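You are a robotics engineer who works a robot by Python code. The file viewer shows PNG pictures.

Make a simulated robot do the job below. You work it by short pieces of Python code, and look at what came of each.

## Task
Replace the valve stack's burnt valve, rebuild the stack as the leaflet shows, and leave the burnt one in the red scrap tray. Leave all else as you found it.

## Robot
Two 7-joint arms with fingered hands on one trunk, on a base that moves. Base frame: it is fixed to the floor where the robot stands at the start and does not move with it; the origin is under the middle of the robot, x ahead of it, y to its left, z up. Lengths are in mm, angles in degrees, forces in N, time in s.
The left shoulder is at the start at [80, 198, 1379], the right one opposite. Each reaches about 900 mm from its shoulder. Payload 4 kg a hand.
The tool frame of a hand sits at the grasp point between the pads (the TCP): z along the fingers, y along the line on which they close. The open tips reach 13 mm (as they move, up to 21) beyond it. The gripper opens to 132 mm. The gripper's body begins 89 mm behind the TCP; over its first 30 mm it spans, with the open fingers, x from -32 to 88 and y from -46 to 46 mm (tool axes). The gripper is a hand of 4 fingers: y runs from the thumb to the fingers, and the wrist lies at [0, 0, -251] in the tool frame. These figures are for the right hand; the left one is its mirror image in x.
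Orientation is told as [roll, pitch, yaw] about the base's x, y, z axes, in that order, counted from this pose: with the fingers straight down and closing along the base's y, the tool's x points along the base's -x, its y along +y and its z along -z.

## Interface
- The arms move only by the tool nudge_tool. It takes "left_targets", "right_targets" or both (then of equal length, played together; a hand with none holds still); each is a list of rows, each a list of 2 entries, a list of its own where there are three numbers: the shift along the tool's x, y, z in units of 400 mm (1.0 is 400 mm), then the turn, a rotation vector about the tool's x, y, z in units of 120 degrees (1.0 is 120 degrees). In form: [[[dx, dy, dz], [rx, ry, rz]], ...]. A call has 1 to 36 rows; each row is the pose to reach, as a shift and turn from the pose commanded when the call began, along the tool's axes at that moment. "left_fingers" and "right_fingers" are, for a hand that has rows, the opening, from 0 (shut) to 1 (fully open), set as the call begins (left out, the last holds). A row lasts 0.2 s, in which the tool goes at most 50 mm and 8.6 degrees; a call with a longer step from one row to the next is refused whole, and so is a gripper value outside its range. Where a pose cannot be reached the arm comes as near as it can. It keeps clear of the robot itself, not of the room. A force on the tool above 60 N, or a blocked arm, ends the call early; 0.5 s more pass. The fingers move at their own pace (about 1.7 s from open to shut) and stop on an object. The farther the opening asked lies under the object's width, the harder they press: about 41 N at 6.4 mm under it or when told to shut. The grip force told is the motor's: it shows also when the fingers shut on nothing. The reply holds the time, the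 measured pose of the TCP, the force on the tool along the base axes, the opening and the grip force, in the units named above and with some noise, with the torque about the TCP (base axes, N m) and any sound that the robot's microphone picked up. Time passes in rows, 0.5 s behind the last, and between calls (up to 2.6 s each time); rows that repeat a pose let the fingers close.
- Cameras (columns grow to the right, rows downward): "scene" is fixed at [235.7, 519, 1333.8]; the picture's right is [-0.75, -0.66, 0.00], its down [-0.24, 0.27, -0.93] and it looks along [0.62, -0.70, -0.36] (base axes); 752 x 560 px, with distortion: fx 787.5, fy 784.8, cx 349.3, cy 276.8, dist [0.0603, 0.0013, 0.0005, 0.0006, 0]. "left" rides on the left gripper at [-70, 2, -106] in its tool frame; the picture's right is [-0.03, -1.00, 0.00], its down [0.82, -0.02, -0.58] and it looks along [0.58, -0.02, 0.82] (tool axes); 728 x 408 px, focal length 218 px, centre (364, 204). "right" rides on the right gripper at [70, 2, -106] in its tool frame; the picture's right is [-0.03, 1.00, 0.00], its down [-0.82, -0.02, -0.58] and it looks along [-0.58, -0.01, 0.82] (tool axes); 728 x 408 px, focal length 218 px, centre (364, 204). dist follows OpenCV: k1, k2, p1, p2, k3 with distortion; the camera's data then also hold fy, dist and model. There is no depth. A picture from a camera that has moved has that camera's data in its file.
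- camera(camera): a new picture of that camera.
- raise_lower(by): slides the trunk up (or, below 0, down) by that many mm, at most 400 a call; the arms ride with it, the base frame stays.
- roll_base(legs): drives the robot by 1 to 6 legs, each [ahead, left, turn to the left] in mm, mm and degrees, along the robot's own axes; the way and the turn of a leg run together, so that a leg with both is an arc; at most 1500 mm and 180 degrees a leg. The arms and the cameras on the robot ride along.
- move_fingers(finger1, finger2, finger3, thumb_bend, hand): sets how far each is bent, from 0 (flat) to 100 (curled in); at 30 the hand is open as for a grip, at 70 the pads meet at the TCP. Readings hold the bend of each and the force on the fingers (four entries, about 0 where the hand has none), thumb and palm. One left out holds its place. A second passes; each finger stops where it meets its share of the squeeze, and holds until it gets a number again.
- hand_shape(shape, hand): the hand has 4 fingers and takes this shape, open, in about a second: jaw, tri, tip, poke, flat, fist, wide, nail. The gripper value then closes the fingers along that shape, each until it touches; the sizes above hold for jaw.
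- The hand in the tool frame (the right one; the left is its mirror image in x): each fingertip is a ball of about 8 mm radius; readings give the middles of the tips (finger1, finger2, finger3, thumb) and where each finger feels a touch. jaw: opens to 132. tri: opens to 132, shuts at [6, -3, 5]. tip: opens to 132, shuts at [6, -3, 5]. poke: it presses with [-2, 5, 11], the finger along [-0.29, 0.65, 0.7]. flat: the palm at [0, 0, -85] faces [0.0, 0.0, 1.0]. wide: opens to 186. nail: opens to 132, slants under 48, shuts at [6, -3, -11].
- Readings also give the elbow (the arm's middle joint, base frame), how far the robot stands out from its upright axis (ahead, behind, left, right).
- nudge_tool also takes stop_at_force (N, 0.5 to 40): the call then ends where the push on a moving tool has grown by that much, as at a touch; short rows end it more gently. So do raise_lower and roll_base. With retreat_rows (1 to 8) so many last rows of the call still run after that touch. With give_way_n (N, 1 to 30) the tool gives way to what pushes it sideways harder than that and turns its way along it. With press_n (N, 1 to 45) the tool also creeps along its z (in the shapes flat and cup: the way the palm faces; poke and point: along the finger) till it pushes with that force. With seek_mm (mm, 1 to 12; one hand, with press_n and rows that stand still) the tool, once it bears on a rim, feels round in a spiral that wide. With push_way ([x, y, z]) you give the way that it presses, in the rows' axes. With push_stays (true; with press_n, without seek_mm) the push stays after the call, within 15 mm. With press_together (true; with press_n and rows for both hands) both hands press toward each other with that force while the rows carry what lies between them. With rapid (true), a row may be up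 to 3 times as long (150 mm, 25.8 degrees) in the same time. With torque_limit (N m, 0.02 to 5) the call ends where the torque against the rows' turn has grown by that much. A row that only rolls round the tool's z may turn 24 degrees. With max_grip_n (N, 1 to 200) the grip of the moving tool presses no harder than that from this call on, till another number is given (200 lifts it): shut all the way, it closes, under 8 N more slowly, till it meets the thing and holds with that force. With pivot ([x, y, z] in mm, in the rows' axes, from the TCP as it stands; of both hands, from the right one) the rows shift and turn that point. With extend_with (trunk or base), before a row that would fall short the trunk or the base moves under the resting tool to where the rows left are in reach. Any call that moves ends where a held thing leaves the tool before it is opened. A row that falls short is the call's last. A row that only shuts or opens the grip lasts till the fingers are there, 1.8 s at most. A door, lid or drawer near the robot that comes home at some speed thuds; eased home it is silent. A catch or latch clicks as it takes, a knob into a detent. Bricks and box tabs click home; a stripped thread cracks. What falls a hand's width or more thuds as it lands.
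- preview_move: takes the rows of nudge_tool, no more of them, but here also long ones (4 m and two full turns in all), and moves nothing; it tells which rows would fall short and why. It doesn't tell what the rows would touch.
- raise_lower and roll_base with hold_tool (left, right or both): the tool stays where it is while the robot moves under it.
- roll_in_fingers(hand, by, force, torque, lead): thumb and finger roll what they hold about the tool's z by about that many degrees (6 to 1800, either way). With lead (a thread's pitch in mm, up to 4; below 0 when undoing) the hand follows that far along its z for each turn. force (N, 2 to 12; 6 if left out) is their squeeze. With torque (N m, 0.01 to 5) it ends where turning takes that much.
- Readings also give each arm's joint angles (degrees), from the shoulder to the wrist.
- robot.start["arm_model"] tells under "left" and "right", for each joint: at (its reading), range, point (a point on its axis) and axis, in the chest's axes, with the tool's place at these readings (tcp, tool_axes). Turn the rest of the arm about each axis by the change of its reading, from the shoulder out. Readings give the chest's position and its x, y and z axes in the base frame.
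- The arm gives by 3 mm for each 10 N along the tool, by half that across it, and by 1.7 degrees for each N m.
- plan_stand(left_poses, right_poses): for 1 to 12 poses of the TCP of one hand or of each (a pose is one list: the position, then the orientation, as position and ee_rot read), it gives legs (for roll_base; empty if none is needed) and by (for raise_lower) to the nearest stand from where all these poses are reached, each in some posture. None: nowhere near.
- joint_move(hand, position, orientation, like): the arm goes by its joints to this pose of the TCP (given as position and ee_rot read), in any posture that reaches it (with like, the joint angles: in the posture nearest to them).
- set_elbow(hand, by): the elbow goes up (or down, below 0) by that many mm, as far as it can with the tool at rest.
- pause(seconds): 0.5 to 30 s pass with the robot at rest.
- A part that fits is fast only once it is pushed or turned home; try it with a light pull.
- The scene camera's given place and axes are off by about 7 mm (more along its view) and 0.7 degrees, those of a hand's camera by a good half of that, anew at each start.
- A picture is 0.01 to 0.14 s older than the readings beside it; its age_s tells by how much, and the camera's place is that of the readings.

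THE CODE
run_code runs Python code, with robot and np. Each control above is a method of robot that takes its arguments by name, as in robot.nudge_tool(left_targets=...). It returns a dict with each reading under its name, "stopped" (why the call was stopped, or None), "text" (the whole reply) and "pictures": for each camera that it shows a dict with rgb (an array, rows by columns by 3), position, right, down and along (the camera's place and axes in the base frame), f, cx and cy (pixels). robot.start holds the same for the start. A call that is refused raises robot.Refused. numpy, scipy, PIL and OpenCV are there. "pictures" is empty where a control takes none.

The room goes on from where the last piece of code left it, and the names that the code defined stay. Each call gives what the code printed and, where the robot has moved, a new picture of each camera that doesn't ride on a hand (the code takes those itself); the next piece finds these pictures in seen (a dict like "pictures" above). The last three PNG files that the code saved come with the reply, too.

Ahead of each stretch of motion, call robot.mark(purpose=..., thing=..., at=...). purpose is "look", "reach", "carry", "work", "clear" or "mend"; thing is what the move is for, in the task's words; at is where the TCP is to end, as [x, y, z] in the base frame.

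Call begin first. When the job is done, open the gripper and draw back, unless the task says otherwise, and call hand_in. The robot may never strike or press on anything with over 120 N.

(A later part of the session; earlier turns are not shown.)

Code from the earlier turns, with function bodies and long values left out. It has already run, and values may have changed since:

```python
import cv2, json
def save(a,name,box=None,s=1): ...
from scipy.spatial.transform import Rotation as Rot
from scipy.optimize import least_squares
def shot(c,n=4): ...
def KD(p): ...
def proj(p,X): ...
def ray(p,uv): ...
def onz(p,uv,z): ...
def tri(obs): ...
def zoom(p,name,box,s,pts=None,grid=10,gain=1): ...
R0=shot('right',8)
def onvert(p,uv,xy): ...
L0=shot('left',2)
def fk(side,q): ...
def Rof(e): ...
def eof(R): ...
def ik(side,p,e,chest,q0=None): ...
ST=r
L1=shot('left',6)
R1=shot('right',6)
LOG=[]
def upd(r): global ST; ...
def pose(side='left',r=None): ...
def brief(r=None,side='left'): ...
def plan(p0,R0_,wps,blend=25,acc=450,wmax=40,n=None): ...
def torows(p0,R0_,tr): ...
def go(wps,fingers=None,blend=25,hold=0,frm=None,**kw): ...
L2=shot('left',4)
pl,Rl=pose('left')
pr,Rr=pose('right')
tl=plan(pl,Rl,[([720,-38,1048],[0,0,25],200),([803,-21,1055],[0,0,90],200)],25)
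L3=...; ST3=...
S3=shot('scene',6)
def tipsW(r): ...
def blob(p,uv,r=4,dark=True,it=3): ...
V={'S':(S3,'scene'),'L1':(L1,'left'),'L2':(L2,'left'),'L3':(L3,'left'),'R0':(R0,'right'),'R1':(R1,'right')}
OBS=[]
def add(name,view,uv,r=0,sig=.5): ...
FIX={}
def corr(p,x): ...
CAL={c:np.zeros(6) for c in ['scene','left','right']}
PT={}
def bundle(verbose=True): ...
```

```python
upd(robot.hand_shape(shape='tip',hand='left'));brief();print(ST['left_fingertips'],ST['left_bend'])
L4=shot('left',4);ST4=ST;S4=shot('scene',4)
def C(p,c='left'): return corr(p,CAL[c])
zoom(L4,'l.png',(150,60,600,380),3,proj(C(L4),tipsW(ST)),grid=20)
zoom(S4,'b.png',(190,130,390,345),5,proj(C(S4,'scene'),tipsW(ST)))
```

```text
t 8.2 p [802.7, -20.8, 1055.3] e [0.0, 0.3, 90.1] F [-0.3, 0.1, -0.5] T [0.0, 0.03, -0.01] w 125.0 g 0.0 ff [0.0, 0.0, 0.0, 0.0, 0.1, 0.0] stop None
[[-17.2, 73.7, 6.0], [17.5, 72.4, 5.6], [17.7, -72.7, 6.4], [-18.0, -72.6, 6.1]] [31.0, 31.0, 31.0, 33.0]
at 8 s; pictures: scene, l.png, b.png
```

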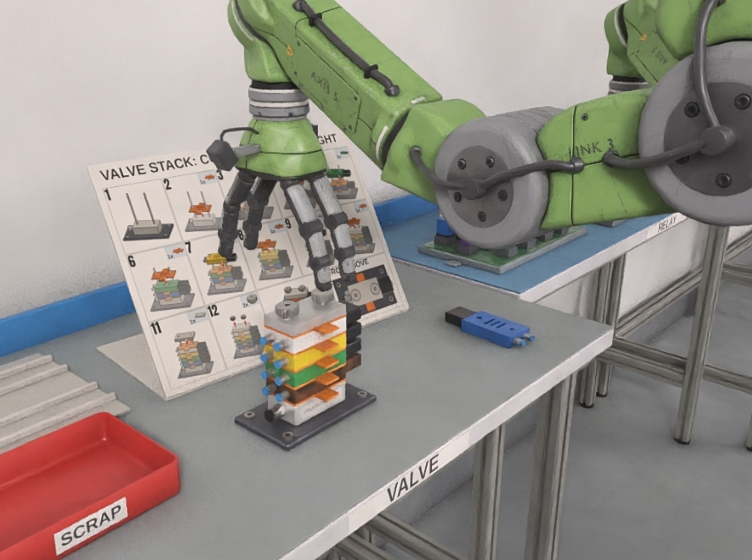

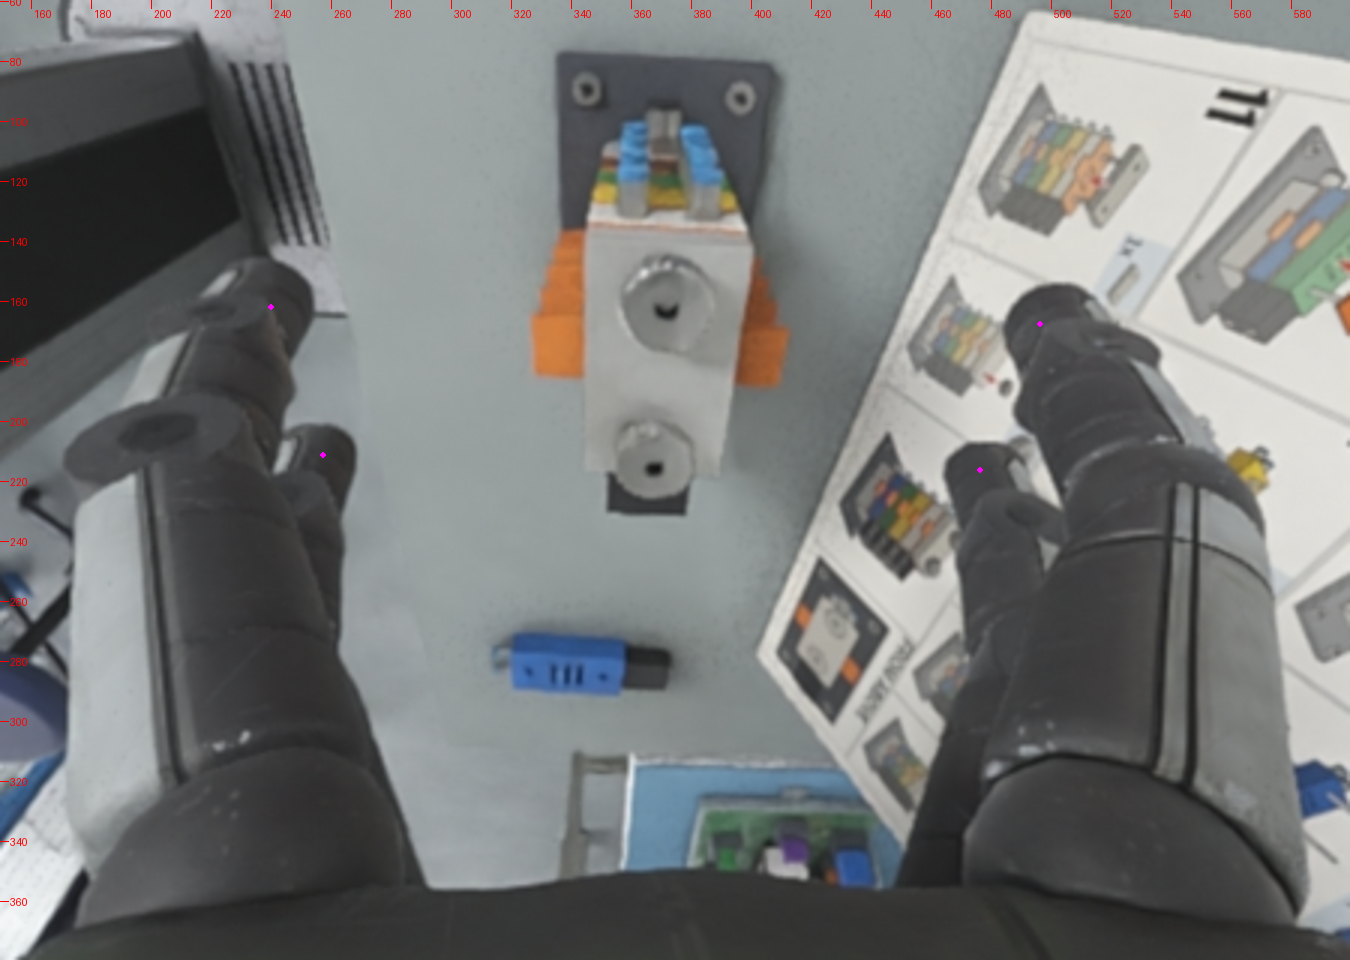

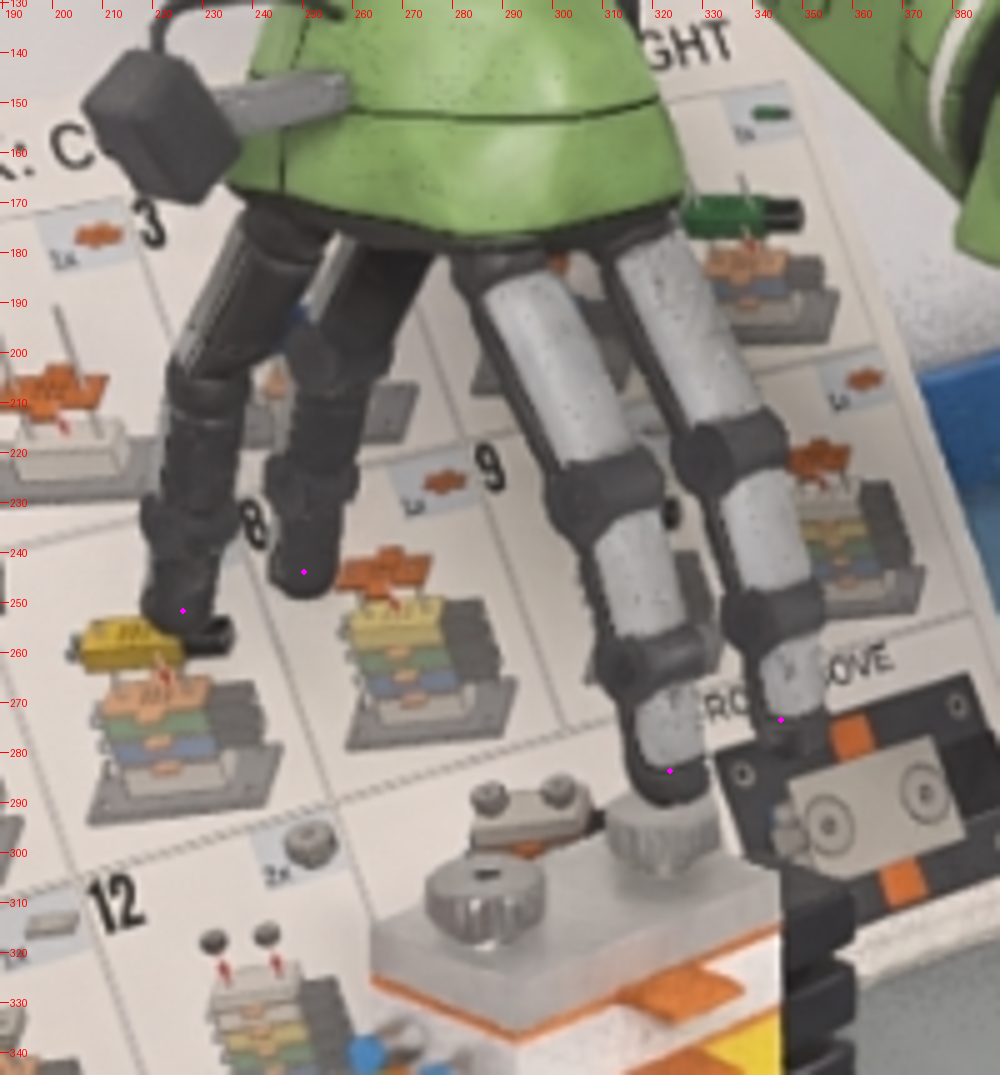

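```python
robot.mark(purpose='reach',thing='left nut',at=[803,-32.6,1018])
go([([803,-32.6,1018],[0,0,88.6],60)],fingers=38/132,hold=1)
print(ST['left_fingertips'],ST['left_bend']);print(tipsW(ST))
L5=shot('left',4);ST5=ST;S5=shot('scene',4)
zoom(L5,'l.png',(250,60,490,280),5,proj(C(L5),np.r_[tipsW(ST),[PT['n1'],PT['n2']]]),grid=10)
zoom(S5,'b.png',(210,190,390,355),6,proj(C(S5,'scene'),tipsW(ST)))
```

```text
t 9.8 p [803.9, -31.8, 1016.5] e [0.3, -0.3, 88.5] F [0.3, -0.1, -1.0] T [-0.03, 0.01, -0.03] w 55.5 g 0.1 ff [0.1, 0.1, 0.1, 0.0, 0.0, 0.0] stop None
   >> left joints allow a turn about the tool's z of: [130.0, -240.0]
[[-18.1, 31.9, 5.7], [18.4, 31.0, 6.3], [18.1, -31.3, 5.9], [-17.8, -40.1, 5.5]] [56.0, 56.0, 56.0, 51.0]
[[ 772.5  -12.8 1011.1]
 [ 772.4  -49.3 1010.3]
 [ 834.7  -50.7 1010.3]
 [ 844.4  -15.  1010.9]]
at 10 s; pictures: scene, l.png, b.png
```

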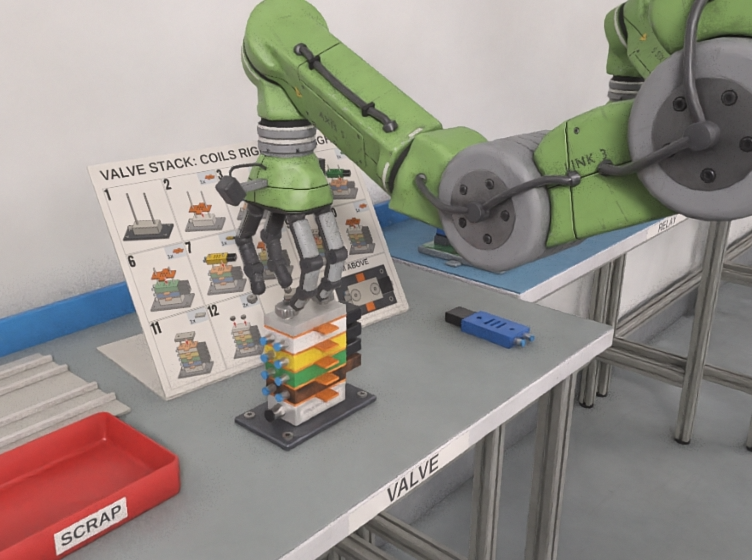

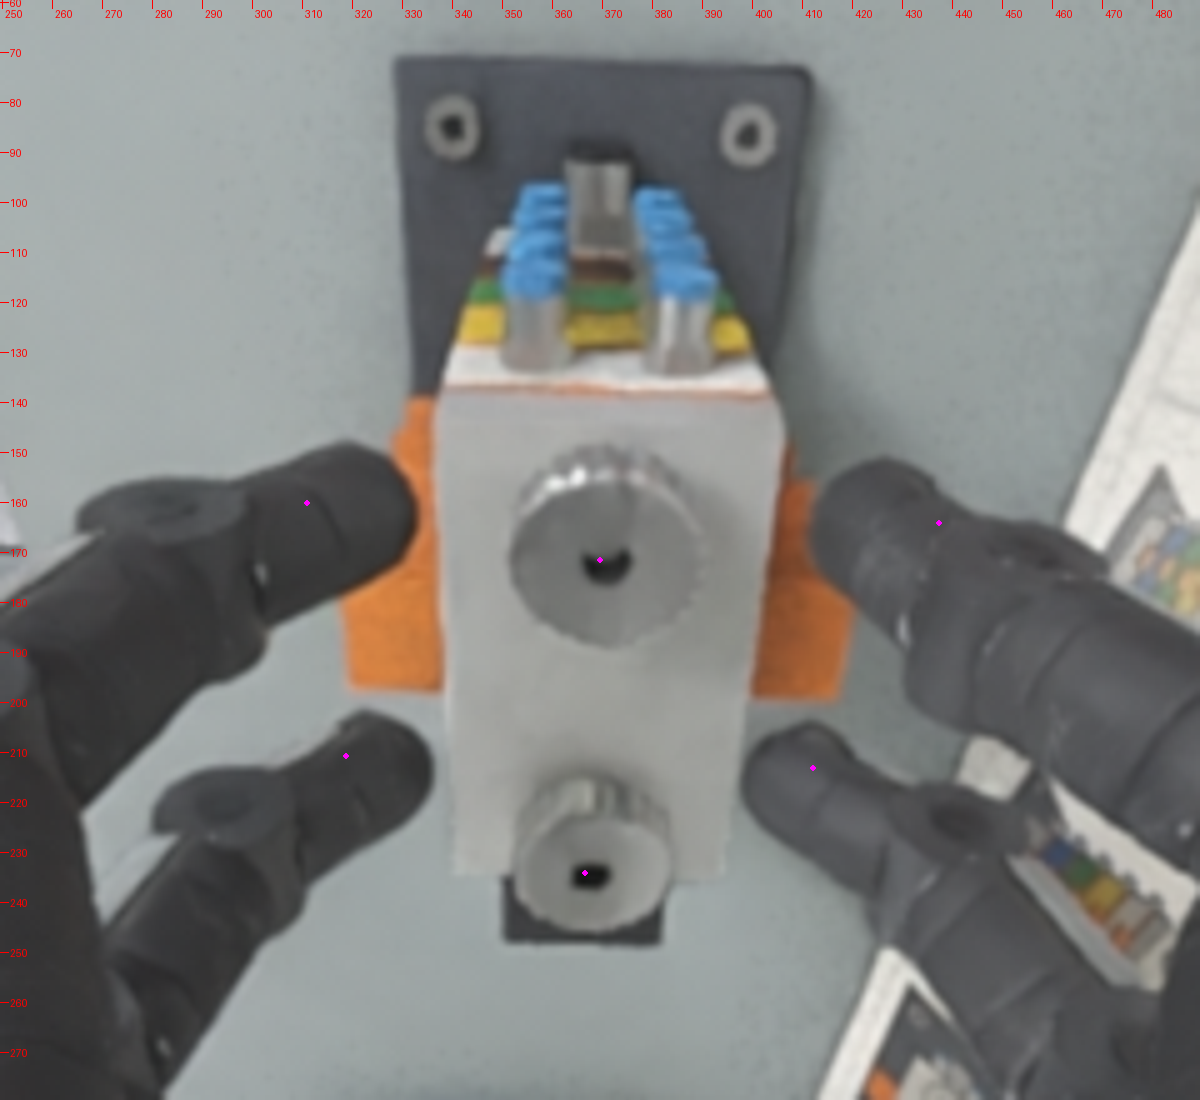

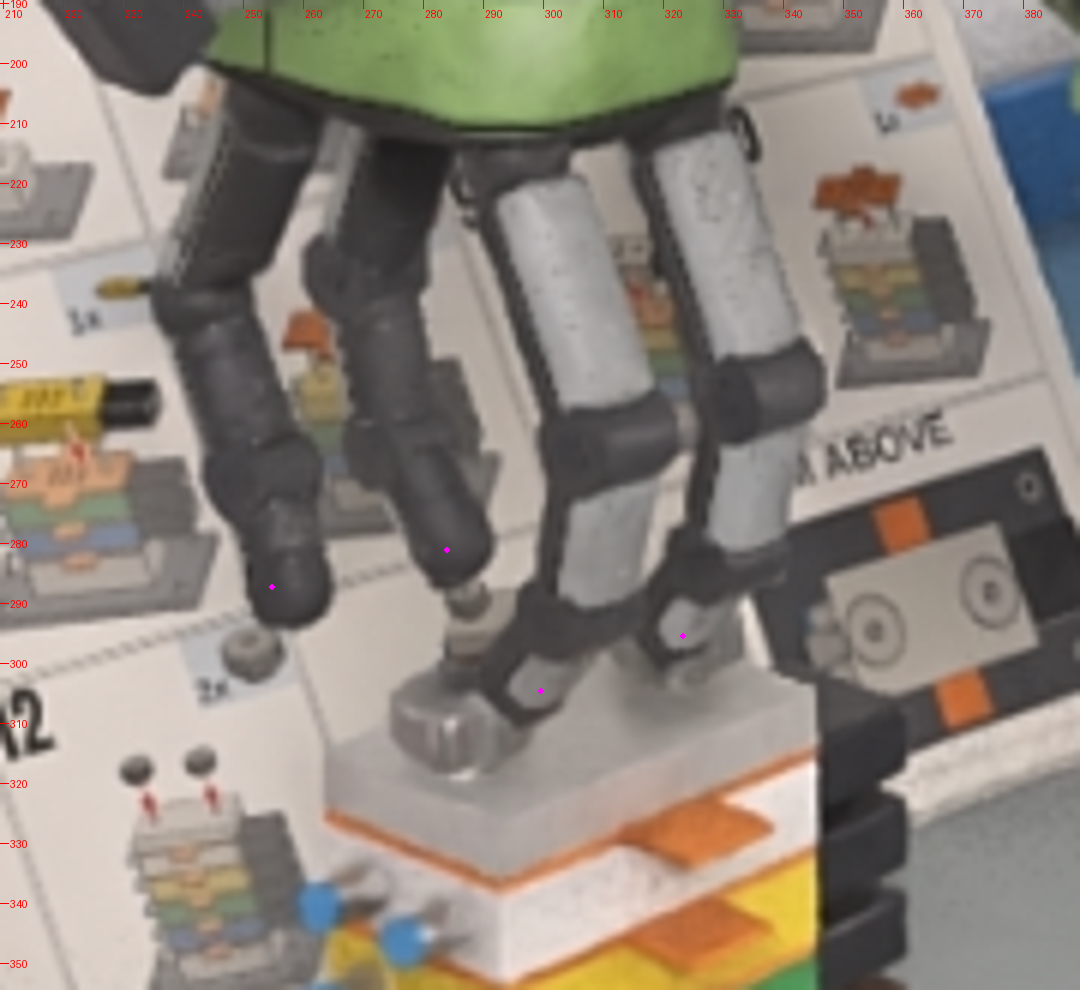

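```python
upd(robot.pause(seconds=0.5));print(ST['text'])
L5=shot('left',4);ST5=ST;S5=shot('scene',4)
zoom(L5,'l.png',(250,60,490,280),5,proj(C(L5),np.r_[tipsW(ST),[PT['n1'],PT['n2']]]),grid=10)
```

```text
t: 10.6
left_position: [803.8, -31.8, 1016.5]
left_ee_rot: [0.3, -0.3, 88.5]
left_contact_force: [-0.2, 0.5, 0.1]
left_mean force: [0.21, -0.25, 0.39]
left_ft_torque: [-0.02, -0.01, 0.0]
left_width: 38.0
left_finger_force: 0.0
left_shape: tip
left_bend: [60.0, 60.0, 60.0, 58.0]
left_finger forces: [0.0, 0.0, 0.1, 0.1, 0.0, 0.1]
left_fingertips: [[-18.3, 25.3, 4.5], [17.7, 24.8, 4.8], [17.6, -24.7, 5.4], [-17.7, -25.7, 5.2]]
left_joint angles: [-7.8, -13.7, 65.2, 63.0, 115.7, 152.7, -58.3]
left_elbow: [514.6, 8.0, 1177.6]
right_position: [700.7, -628.8, 1013.7]
right_ee_rot: [0.0, -0.1, -34.9]
right_contact_force: [0.3, 0.1, -0.2]
right_mean force: [0.06, -0.34, -0.5]
right_ft_torque: [-0.03, 0.02, 0.0]
right_width: 131.6
right_finger_force: 0.1
right_shape: jaw
right_bend: [30.0, 30.0, 30.0, 30.0]
right_finger forces: [0.0, 0.1, 0.0, 0.0, 0.1, 0.1]
right_fingertips: [[18.7, 74.1, 5.1], [-17.1, 73.9, 5.0], [-18.2, -73.4, 4.9], [18.3, -73.8, 4.8]]
right_joint angles: [41.1, -21.3, 73.1, 60.2, 121.4, 146.1, 25.4]
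right_elbow: [473.2, -432.3, 1184.3]
trunk travel left (down, up): [-823.0, 17.0]
robot x, y, heading: [323.1, -175.3, 0.4]
stands out: [551.0, 275.0, 275.0, 538.0]
chest position: [324.2, -178.2, 1415.0]
chest axes: [[1.0, 0.0066, -0.0017], [-0.0066, 1.0, 0.0007], [0.0017, -0.0007, 1.0]]
at 11 s; pictures: scene, l.png
```

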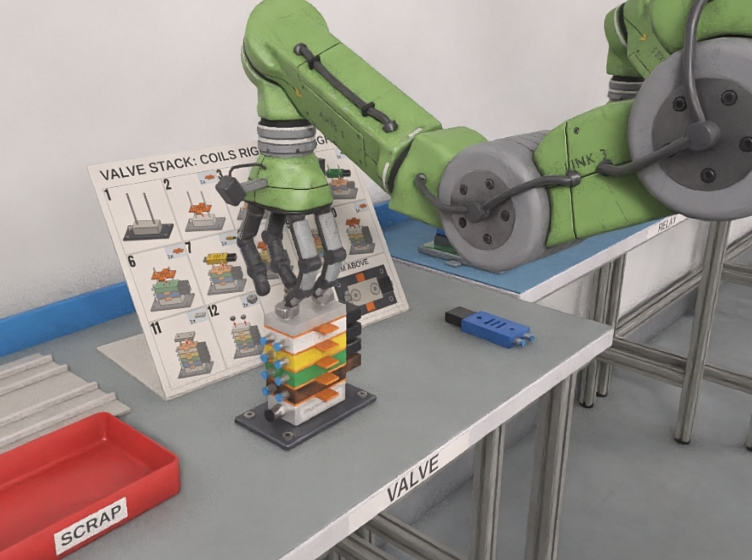

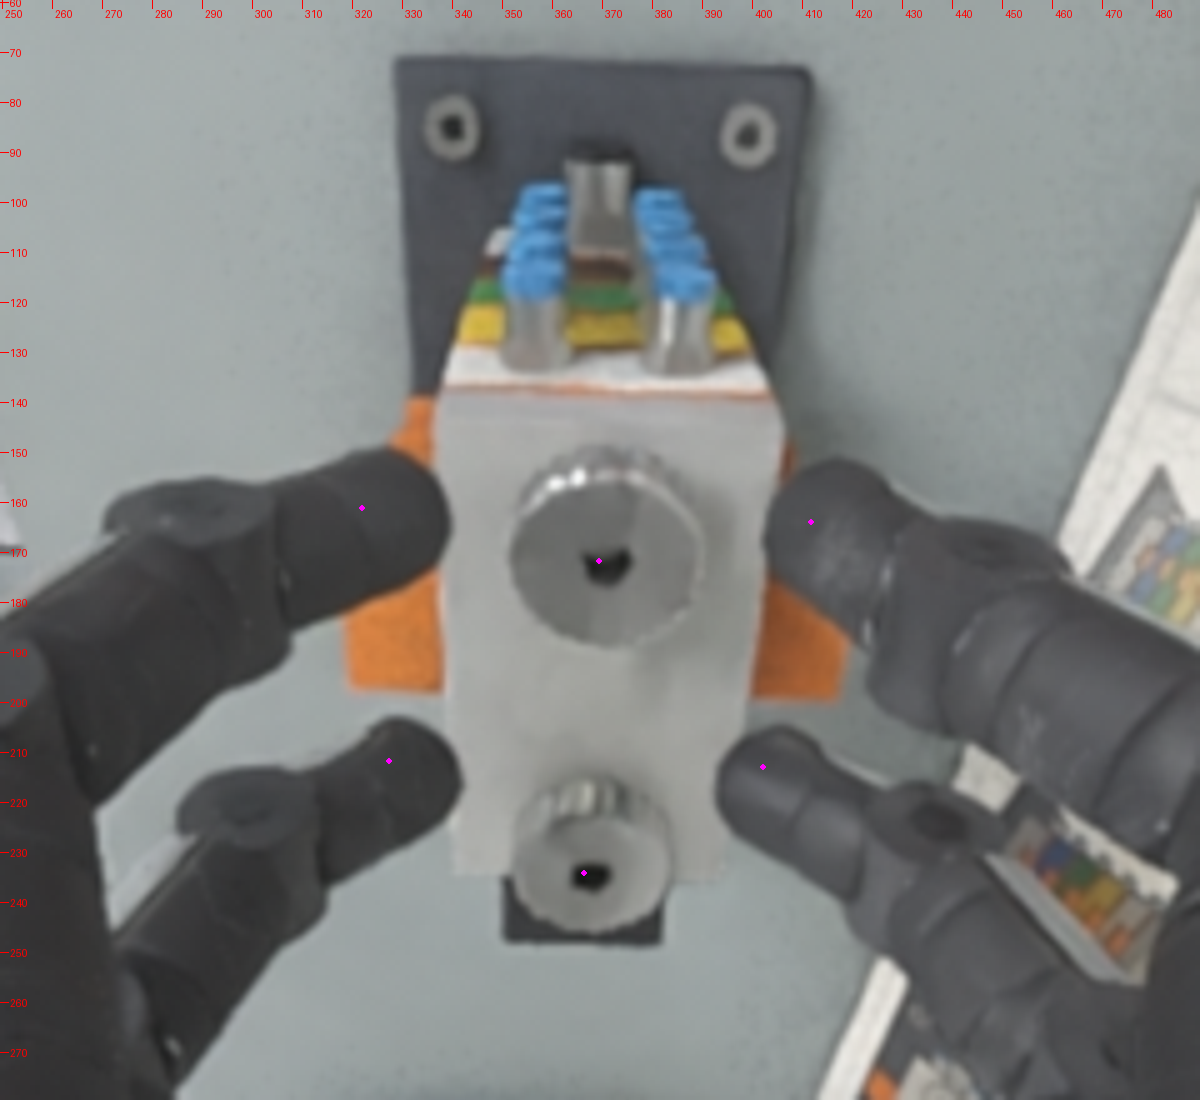

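```python
def camtool(p,r):
    t,R=pose('left',r);return R.T@(p['position']-t),R.T@np.array([p['right'],p['down'],p['along']]).T
np.set_printoptions(precision=4)
for p,r in [(L0,robot.start),(L1,LOG[0]),(L3,ST3),(L4,ST4),(L5,ST5)]:
    a,b=camtool(p,r);print(a,b.T.ravel())
np.set_printoptions(precision=1)
print(proj(C(L3),tipsW(ST3)))
V['L5']=(L5,'left')
add('sFL','L5',(340,85),3.5);add('sBL','L5',(399,86.5),3.5);add('n1','L5',(371,172.7),7);add('n2','L5',(367.5,234.7),6)
add('tabFR','L5',(319.3,197.2),0,.7);add('cFL','L5',(336.5,144),0,1);add('cBL','L5',(406.7,146),0,1);add('cFR','L5',(340.7,234.3),0,1)
bundle()
```

```text
[ -71.1036    1.9759 -106.7   ] [-0.0242 -0.9997  0.0006  0.816  -0.0202 -0.5776  0.5774 -0.0135  0.8163]
[-73.5296   4.1213 -77.0929] [-0.0246 -0.9997 -0.0015  0.8146 -0.0191 -0.5797  0.5795 -0.0156  0.8148]
[ -71.5394    2.9742 -108.2761] [-0.0245 -0.9996 -0.0012  0.8171 -0.0194 -0.5762  0.5761 -0.0151  0.8173]
[ -71.5399    2.9742 -108.1761] [-0.0242 -0.9997 -0.0012  0.817  -0.0191 -0.5762  0.5761 -0.015   0.8172]
[ -70.9802    1.2152 -109.225 ] [-0.0242 -0.9997 -0.0004  0.8153 -0.0194 -0.5788  0.5786 -0.0143  0.8155]
[[303.6 163.3]
 [311.2 213.3]
 [423.1 215.2]
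 [435.9 166.2]]
scene [-0.59, -1.11, -9.2, -0.18, 0.19, 0.02]
left [-1.53, 0.57, 0.22, 0.1, -0.15, -0.25]
right [-1.17, 4.35, 4.39, -0.01, -0.11, 0.29]
bh1 [ 779.5 -385.5  869.1]
bh2 [ 724.1 -381.6  869.5]
cBL [830.5 -13.6 982.9]
cFL [783.2 -11.6 985.6]
cFR [780.8 -94.7 983.4]
lfL [952.1  39.6 852.6]
lfR [ 895.5 -370.4  855.8]
n1 [806.3 -26.8 997.5]
n2 [804.7 -81.8 997.6]
sBL [838.5   7.5 862.2]
sFL [774.9   8.9 861.9]
sFR [ 772.  -114.6  862.1]
tabFL [764.2 -41.6 971.1]
tabFR [763.6 -63.3 971.2]
cost 14.211850371229833
at 11 s; pictures: none, as the robot has not moved
```

```python
import copy
MT,MR=camtool(L3,ST3)
def fromtcp(p,r):
    q=dict(p);t,R=pose('left',r);q['position']=t+R@MT;q['right'],q['down'],q['along']=(R@MR).T;return q
STs={'L1':None,'L2':LOG[0],'L3':ST3,'L5':ST5}
STs['L1']={'left_position':[687.4,-45.3,992.4],'left_ee_rot':[0,.2,.4]}
Vg=dict(V);CAL0=copy.deepcopy(CAL);PT0=copy.deepcopy(PT)
np.set_printoptions(precision=2)
for k in STs: print(k,camtool(Vg[k][0],STs[k])[0])
for k in STs: V[k]=(fromtcp(Vg[k][0],STs[k]),'left')
bundle()
for k in STs:
    print(k,'tcp',[ (n,np.round(proj(C(V[k][0]),PT[n])[0]-uv,1).tolist()) for n,v,uv,s in OBS if v==k and s<=.5])
for k in STs:
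    print(k,'given',[ (n,np.round(proj(corr(Vg[k][0],CAL0['left']),PT0[n])[0]-uv,1).tolist()) for n,v,uv,s in OBS if v==k and s<=.5])
# hand motion seen by the scene camera
def track(A,B,box,guess,r=6):
    a=A['rgb'].astype(np.float32)[box[1]:box[3],box[0]:box[2]]
    x0,y0=box[0]+int(guess[0])-r,box[1]+int(guess[1])-r
    b=B['rgb'].astype(np.float32)[y0:y0+a.shape[0]+2*r,x0:x0+a.shape[1]+2*r]
    k=8;a=cv2.resize(a,None,fx=k,fy=k,interpolation=cv2.INTER_CUBIC);b=cv2.resize(b,None,fx=k,fy=k,interpolation=cv2.INTER_CUBIC)
    m=cv2.matchTemplate(b,a,cv2.TM_CCOEFF_NORMED);_,mx,_,loc=cv2.minMaxLoc(m)
    return np.array([x0+loc[0]/k-box[0],y0+loc[1]/k-box[1]]),mx
t3,R3=pose('left',ST3);t5,R5=pose('left',ST5)
loc=np.array([-30,20,-105.])
for nm,t5b in [('tcp',t5),('cam',t5+R5@(camtool(L5,ST5)[0]-MT))]:
    print(nm,proj(C(S3,'scene'),t3+R3@loc),proj(C(S3,'scene'),t5b+R5@loc)-proj(C(S3,'scene'),t3+R3@loc))
print(track(S3,S5,(240,135,275,165),(6,35)))
```

```text
L1 [ -70.85    3.8  -107.45]
L2 [ -70.13    3.7  -107.59]
L3 [ -71.54    2.97 -108.28]
L5 [ -70.98    1.22 -109.22]
scene [-0.81, -1.34, -8.11, -0.19, 0.21, -0.14]
left [-0.89, 0.94, 0.7, -0.08, -0.18, -0.39]
right [-1.41, 4.56, 4.05, -0.02, -0.13, 0.22]
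bh1 [ 779.61 -385.98  869.67]
bh2 [ 724.32 -382.17  870.05]
cBL [829.98 -13.64 982.88]
cFL [782.92 -11.77 985.62]
cFR [780.71 -94.73 983.48]
lfL [951.32  39.19 852.29]
lfR [ 895.48 -370.68  856.11]
n1 [806.03 -26.87 997.48]
n2 [804.5  -81.74 997.58]
sBL [837.9    7.05 862.25]
sFL [774.52   8.3  861.88]
sFR [ 771.88 -115.41  862.13]
tabFL [764.09 -42.03 971.1 ]
tabFR [763.51 -63.49 971.28]
cost 10.476906723730561
L1 tcp [('sFL', [0.1, 0.2]), ('sFR', [-0.1, 0.2])]
L2 tcp [('sFL', [-0.3, -0.5]), ('sFR', [-0.1, -0.5])]
L3 tcp [('sFL', [-0.2, -0.1]), ('sBL', [-0.5, -0.2]), ('n1', [-0.3, -0.4]), ('n2', [-0.5, -0.4])]
L5 tcp [('sFL', [0.4, 0.5]), ('sBL', [0.6, 0.3]), ('n1', [0.4, 0.6]), ('n2', [0.4, 0.8])]
L1 given [('sFL', [0.8, 0.4]), ('sFR', [0.6, 0.5])]
L2 given [('sFL', [-0.8, -1.4]), ('sFR', [-0.4, -1.3])]
L3 given [('sFL', [0.2, 0.7]), ('sBL', [-0.0, 0.8]), ('n1', [0.6, 0.7]), ('n2', [0.2, 0.7])]
L5 given [('sFL', [-0.4, -0.3]), ('sBL', [-0.2, -0.4]), ('n1', [-0.9, -0.4]), ('n2', [-0.6, -0.2])]
tcp [[272.61 168.04]] [[ 7.96 35.13]]
cam [[272.61 168.04]] [[ 7.16 33.78]]
(array([ 8.12, 34.75]), 0.9070748090744019)
at 11 s; pictures: none, as the robot has not moved
```

```python
np.set_printoptions(precision=1)
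def look(n=4):
    p=fromtcp(shot('left',n),ST);q=C(p);q['raw']=p;q['st']=ST;return q
A=C(V['L5'][0]);n1=onz(A,blob(A,(371,172.7),7),997.5);print(n1,onz(A,(351.5,172),997.5),onz(A,(390.5,173),997.5))
robot.mark(purpose='reach',thing='left nut',at=[n1[0],n1[1],999.5])
go([([n1[0],n1[1],1012],[0,0,88.6],30),([n1[0],n1[1],996],None,15)],fingers=23/132,blend=3,stop_at_force=3)
print(ST['left_fingertips'],ST['left_bend']);print(tipsW(ST))
A=look();S=C(shot('scene',4),'scene')
zoom(A,'l.png',(290,110,450,270),7,proj(A,np.r_[tipsW(ST),[PT['n1'],PT['n2']]]),grid=10)
zoom(S,'b.png',(230,230,370,355),7,proj(S,tipsW(ST)))
```

```text
[805.8 -26.4 997.5] [793.1 -25.9 997.5] [818.4 -26.5 997.5]
t 12.4 p [805.4, -26.0, 998.5] e [-0.1, 0.2, 88.6] F [1.1, 0.2, -0.9] T [0.0, 0.03, 0.02] w 21.8 g 0.0 ff [0.0, 0.0, 0.0, 0.0, 0.1, 0.0] stop None
   >> left joints allow a turn about the tool's z of: [130.0, -240.0]
[[-18.2, 20.0, 5.8], [17.7, 19.2, 4.4], [18.1, -19.0, 5.5], [-18.2, -18.8, 5.4]] [63.0, 63.0, 63.0, 64.0]
[[785.9  -7.3 992.6]
 [785.8 -43.2 994.1]
 [824.  -44.6 993.1]
 [824.6  -8.3 993.1]]
at 12 s; pictures: scene, l.png, b.png
```

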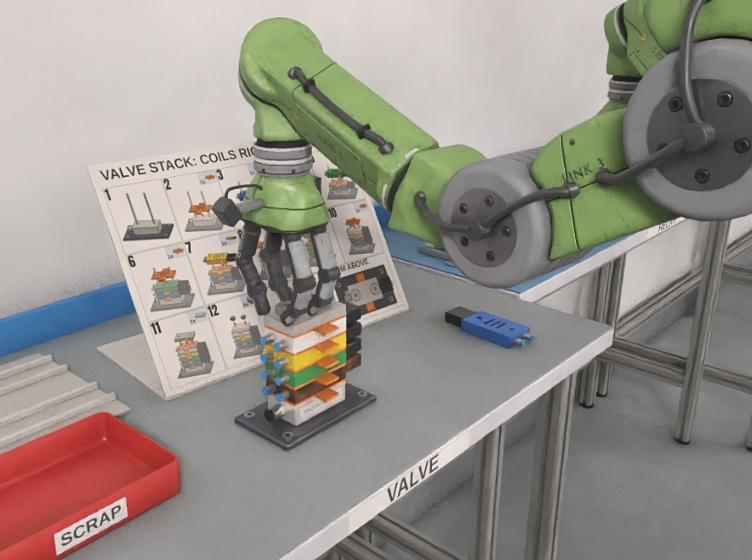

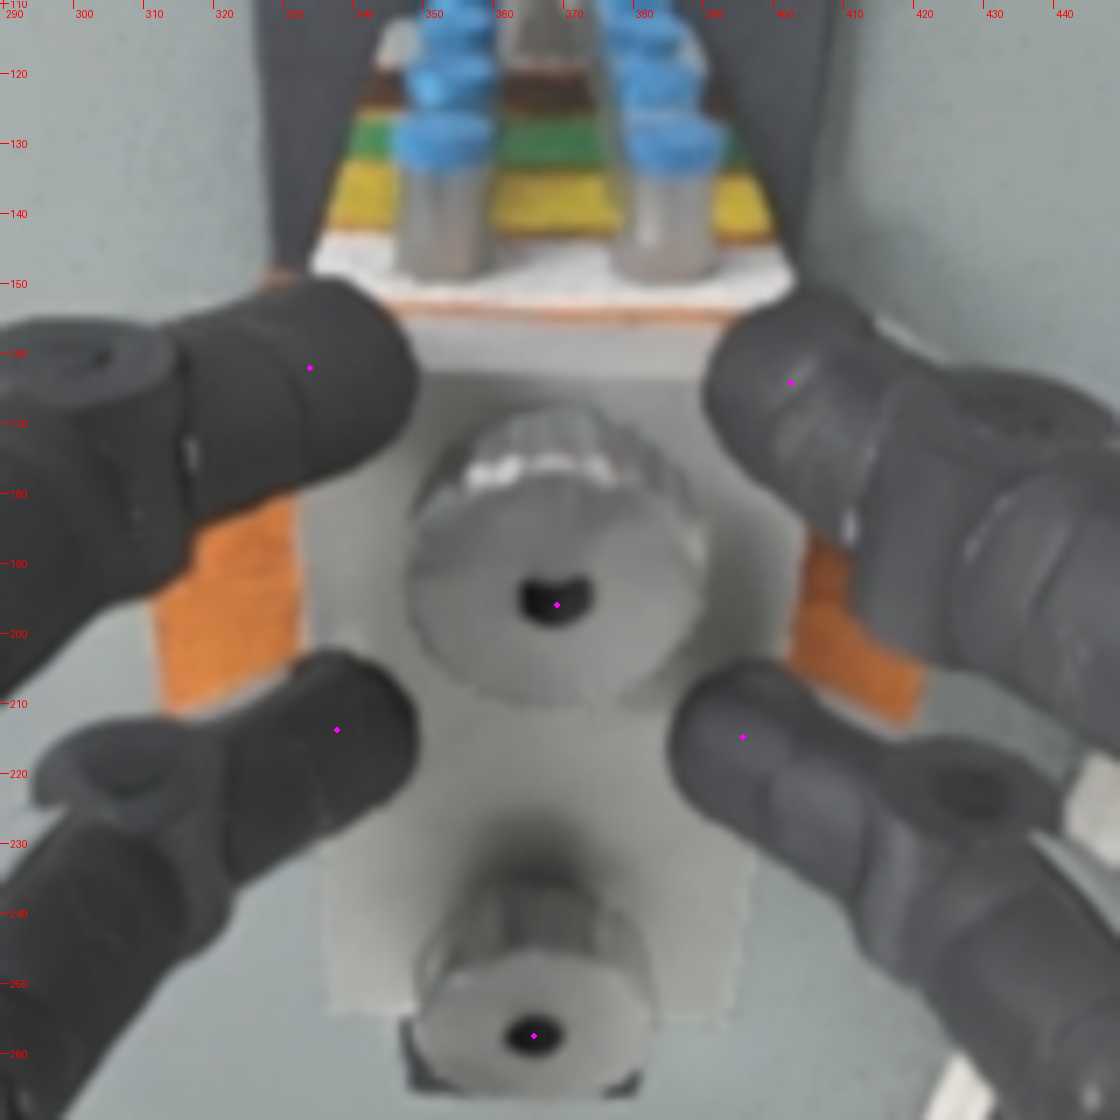

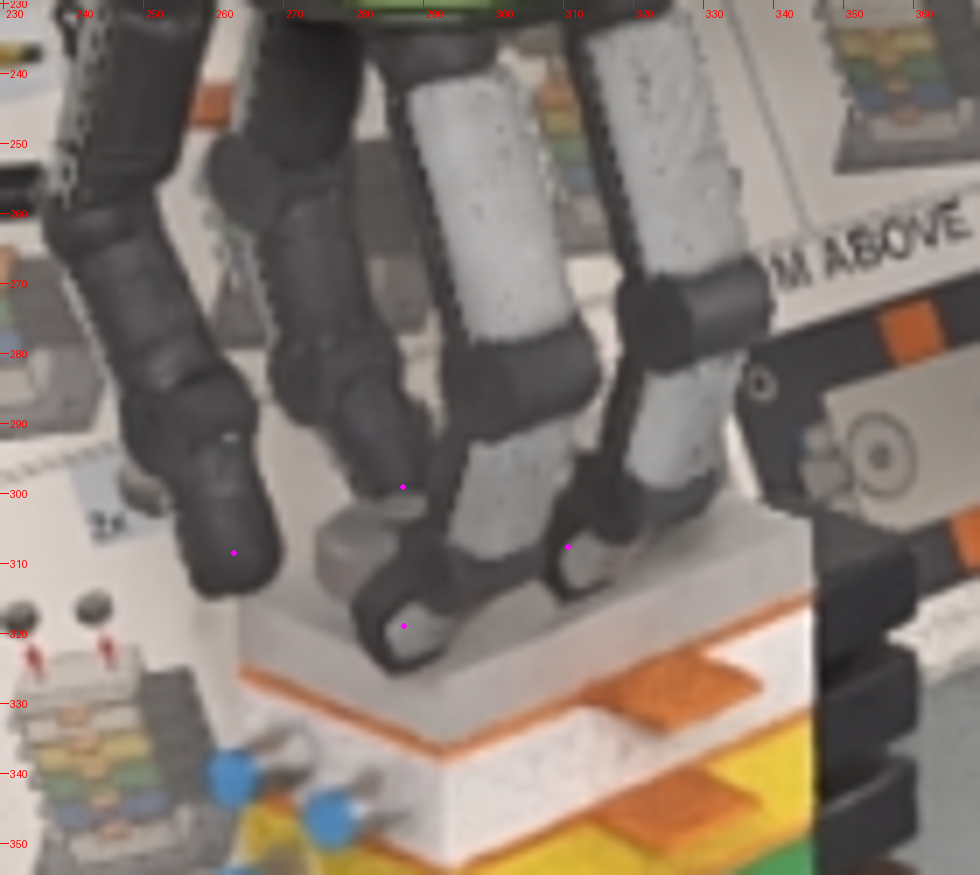

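```python
Z=[[0,0,0],[0,0,0]]
def grip(f,n=1,**kw):
    r=upd(robot.nudge_tool(left_targets=[Z]*n,left_fingers=f,**kw));brief(r);print(r['left_fingertips']);return r
robot.mark(purpose='work',thing='left nut',at=list(ST['left_position']))
grip(0,1,max_grip_n=20)
print(ST['text'])
A=look();zoom(A,'l.png',(290,110,450,270),6,proj(A,np.r_[tipsW(ST),[PT['n1'],PT['n2']]]),grid=10)
```

```text
t 13.7 p [805.0, -25.5, 997.3] e [-0.1, 0.1, 88.6] F [1.1, 1.1, -0.4] T [0.0, 0.03, 0.0] w 0.2 g 19.6 ff [0.0, 0.0, 0.0, 0.1, 0.0, 0.0] stop None
   >> left joints allow a turn about the tool's z of: [130.0, -240.0]
[[-18.1, 6.4, 4.5], [17.9, 4.7, 4.0], [18.5, -5.2, 5.3], [-18.9, -5.1, 5.1]]
t: 13.7
left_position: [805.0, -25.5, 997.3]
left_ee_rot: [-0.1, 0.1, 88.6]
left_contact_force: [1.1, 1.1, -0.4]
left_mean force: [0.23, 0.04, 0.04]
left_ft_torque: [0.0, 0.03, 0.0]
left_width: 0.2
left_finger_force: 19.6
left_shape: tip
left_bend: [71.0, 71.0, 71.0, 70.0]
left_finger forces: [0.0, 0.0, 0.0, 0.1, 0.0, 0.0]
left_fingertips: [[-18.1, 6.4, 4.5], [17.9, 4.7, 4.0], [18.5, -5.2, 5.3], [-18.9, -5.1, 5.1]]
left_joint angles: [-6.9, -12.5, 59.4, 66.0, 119.9, 148.1, -55.2]
left_elbow: [508.2, 10.6, 1165.0]
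right_position: [700.7, -628.7, 1013.7]
right_ee_rot: [0.0, -0.1, -34.9]
right_contact_force: [0.4, 0.8, -0.1]
right_mean force: [0.07, -0.13, 0.01]
right_ft_torque: [0.02, 0.0, 0.01]
right_width: 131.6
right_finger_force: 0.0
right_shape: jaw
right_bend: [30.0, 30.0, 30.0, 30.0]
right_finger forces: [0.1, 0.0, 0.0, 0.0, 0.1, 0.0]
right_fingertips: [[18.7, 74.1, 5.1], [-17.1, 73.9, 5.0], [-18.2, -73.4, 4.9], [18.3, -73.8, 4.8]]
right_joint angles: [41.1, -21.3, 73.1, 60.3, 121.4, 146.1, 25.4]
right_elbow: [473.2, -432.3, 1184.3]
left joints allow a turn about the tool's z of: [130.0, -240.0]
trunk travel left (down, up): [-823.0, 17.0]
robot x, y, heading: [323.1, -175.3, 0.4]
stands out: [546.0, 275.0, 275.0, 538.0]
chest position: [324.4, -178.0, 1415.0]
chest axes: [[1.0, 0.0066, -0.0018], [-0.0066, 1.0, 0.0006], [0.0018, -0.0005, 1.0]]
at 14 s; pictures: scene, l.png
```

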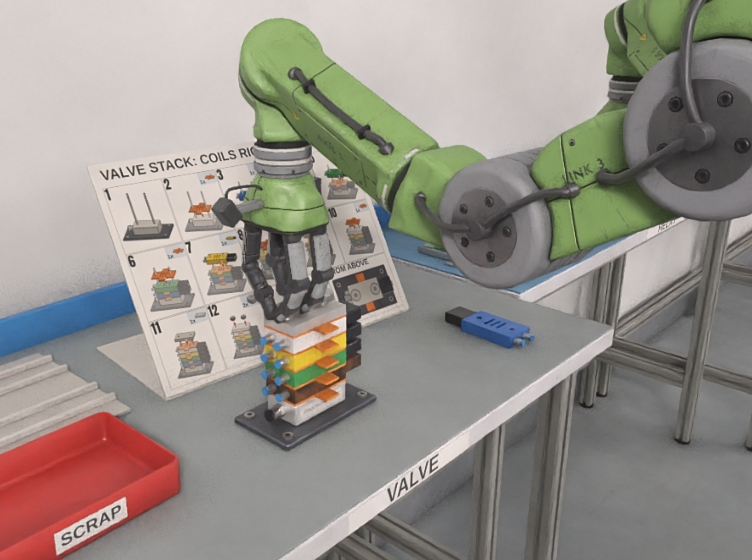

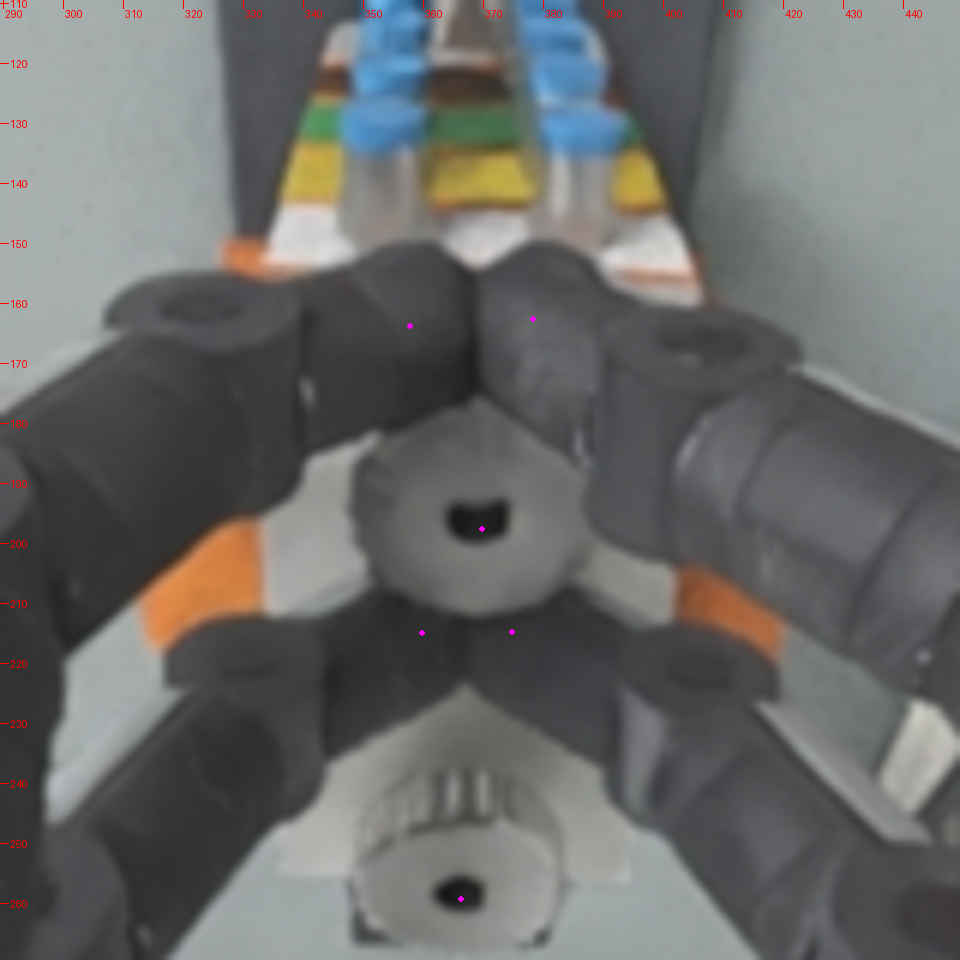

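```python
def rollrows(degs,dz=None):
    return [[[0,0,0 if dz is None else dz[i]/400],[0,0,a/120]] for i,a in enumerate(degs)]
upd(robot.nudge_tool(left_targets=rollrows([-2,-5,-8,-11]),torque_limit=0.25));brief();print(ST['left_fingertips'])
A=look();zoom(A,'l.png',(290,110,450,270),6,proj(A,np.r_[tipsW(ST),[PT['n1'],PT['n2']]]),grid=10)
```

```text
t 14.8 p [805.0, -25.5, 997.4] e [-0.1, 0.2, 99.3] F [0.3, 1.5, 0.9] T [0.02, -0.03, -0.05] w 0.2 g 14.1 ff [0.0, 0.0, 0.0, 0.0, 0.0, 0.0] stop None
   >> left joints allow a turn about the tool's z of: [140.0, -230.0]
[[-18.1, 4.0, 3.8], [18.3, 4.1, 4.6], [18.0, -2.6, 4.7], [-18.5, -3.7, 5.2]]
at 15 s; pictures: scene, l.png
```

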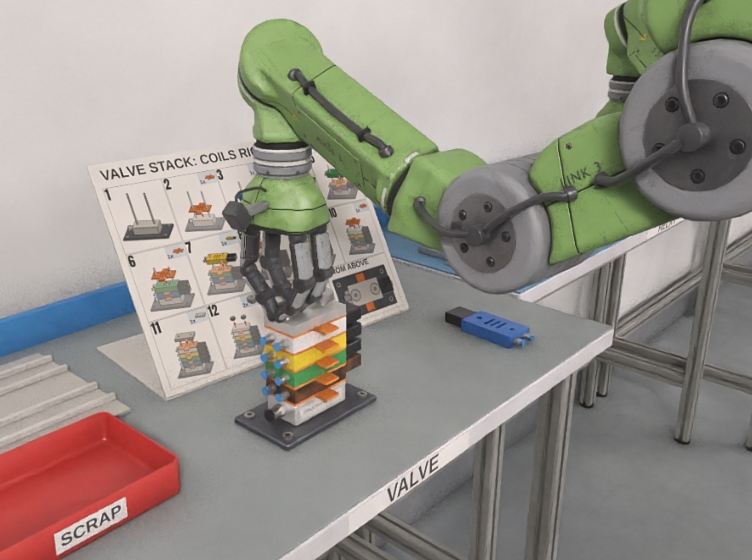

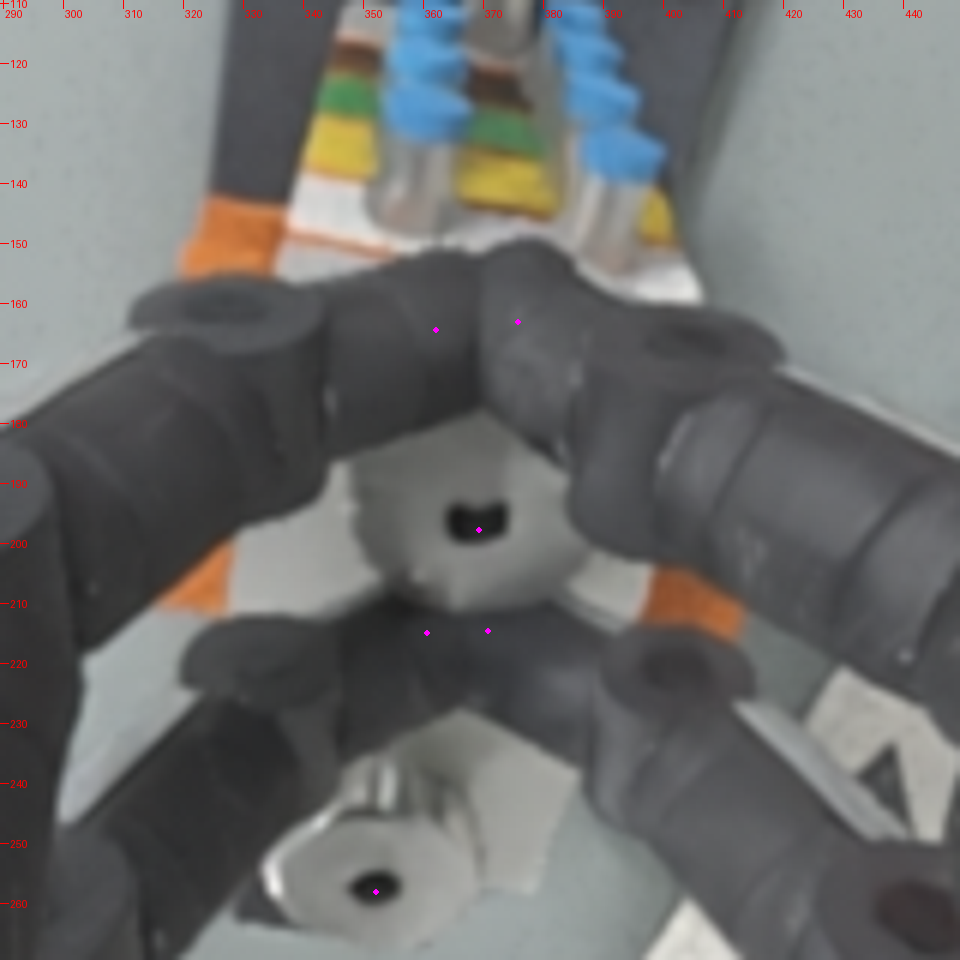

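```python
PIN=np.array([-18.,0,0])
def tcp_for(pt,yaw,z,pin=PIN):
    p=np.array([pt[0],pt[1],z],float)-Rof([0,0,yaw])@pin;return p
n2=onz(A,blob(A,(352,257),6),997.0);print(n2)
N1=np.array([805.7,-26.2]);N2=np.array([804.4,-81.6])
robot.mark(purpose='mend',thing='right nut',at=list(tcp_for(N2,-25,1012)))
p0,R0_=pose()
tr=[(p0,R0_)]*2+plan(p0,R0_,[(p0+[0,0,18],None,60),(tcp_for(N2,-25,1015),[0,0,-25],150)],6,wmax=42)
print(len(tr),robot.preview_move(left_targets=torows(p0,R0_,tr))['text'])
upd(robot.nudge_tool(left_targets=torows(p0,R0_,tr),left_fingers=34/132));brief();print(ST['left_fingertips'],ST['left_joint angles'])
A=look();zoom(A,'l.png',(270,90,470,270),6,proj(A,np.r_[tipsW(ST),[[*N1,997],[*N2,997]]]),grid=10)
```

```text
[804.3 -81.5 997. ]
19 every row is in reach
left fingertips at the last pose, as now bent (base frame): [[807.0, -79.0, 1011.0], [774.0, -64.0, 1010.0], [771.0, -70.0, 1010.0], [805.0, -85.0, 1010.0]]
t 19.7 p [787.7, -75.7, 1015.6] e [0.1, 0.3, -24.6] F [-0.1, 0.1, -1.0] T [0.01, 0.0, -0.01] w 34.6 g 0.0 ff [0.1, 0.1, 0.1, 0.0, 0.0, 0.1] stop None
   >> left joints allow a turn about the tool's z of: [20.0, -340.0]
[[-18.0, 25.4, 5.2], [18.4, 25.1, 4.9], [18.6, -24.3, 5.1], [-19.6, -24.4, 5.4]] [-14.3, -23.8, 84.5, 46.6, 128.0, 137.0, -152.6]
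at 20 s; pictures: scene, l.png
```

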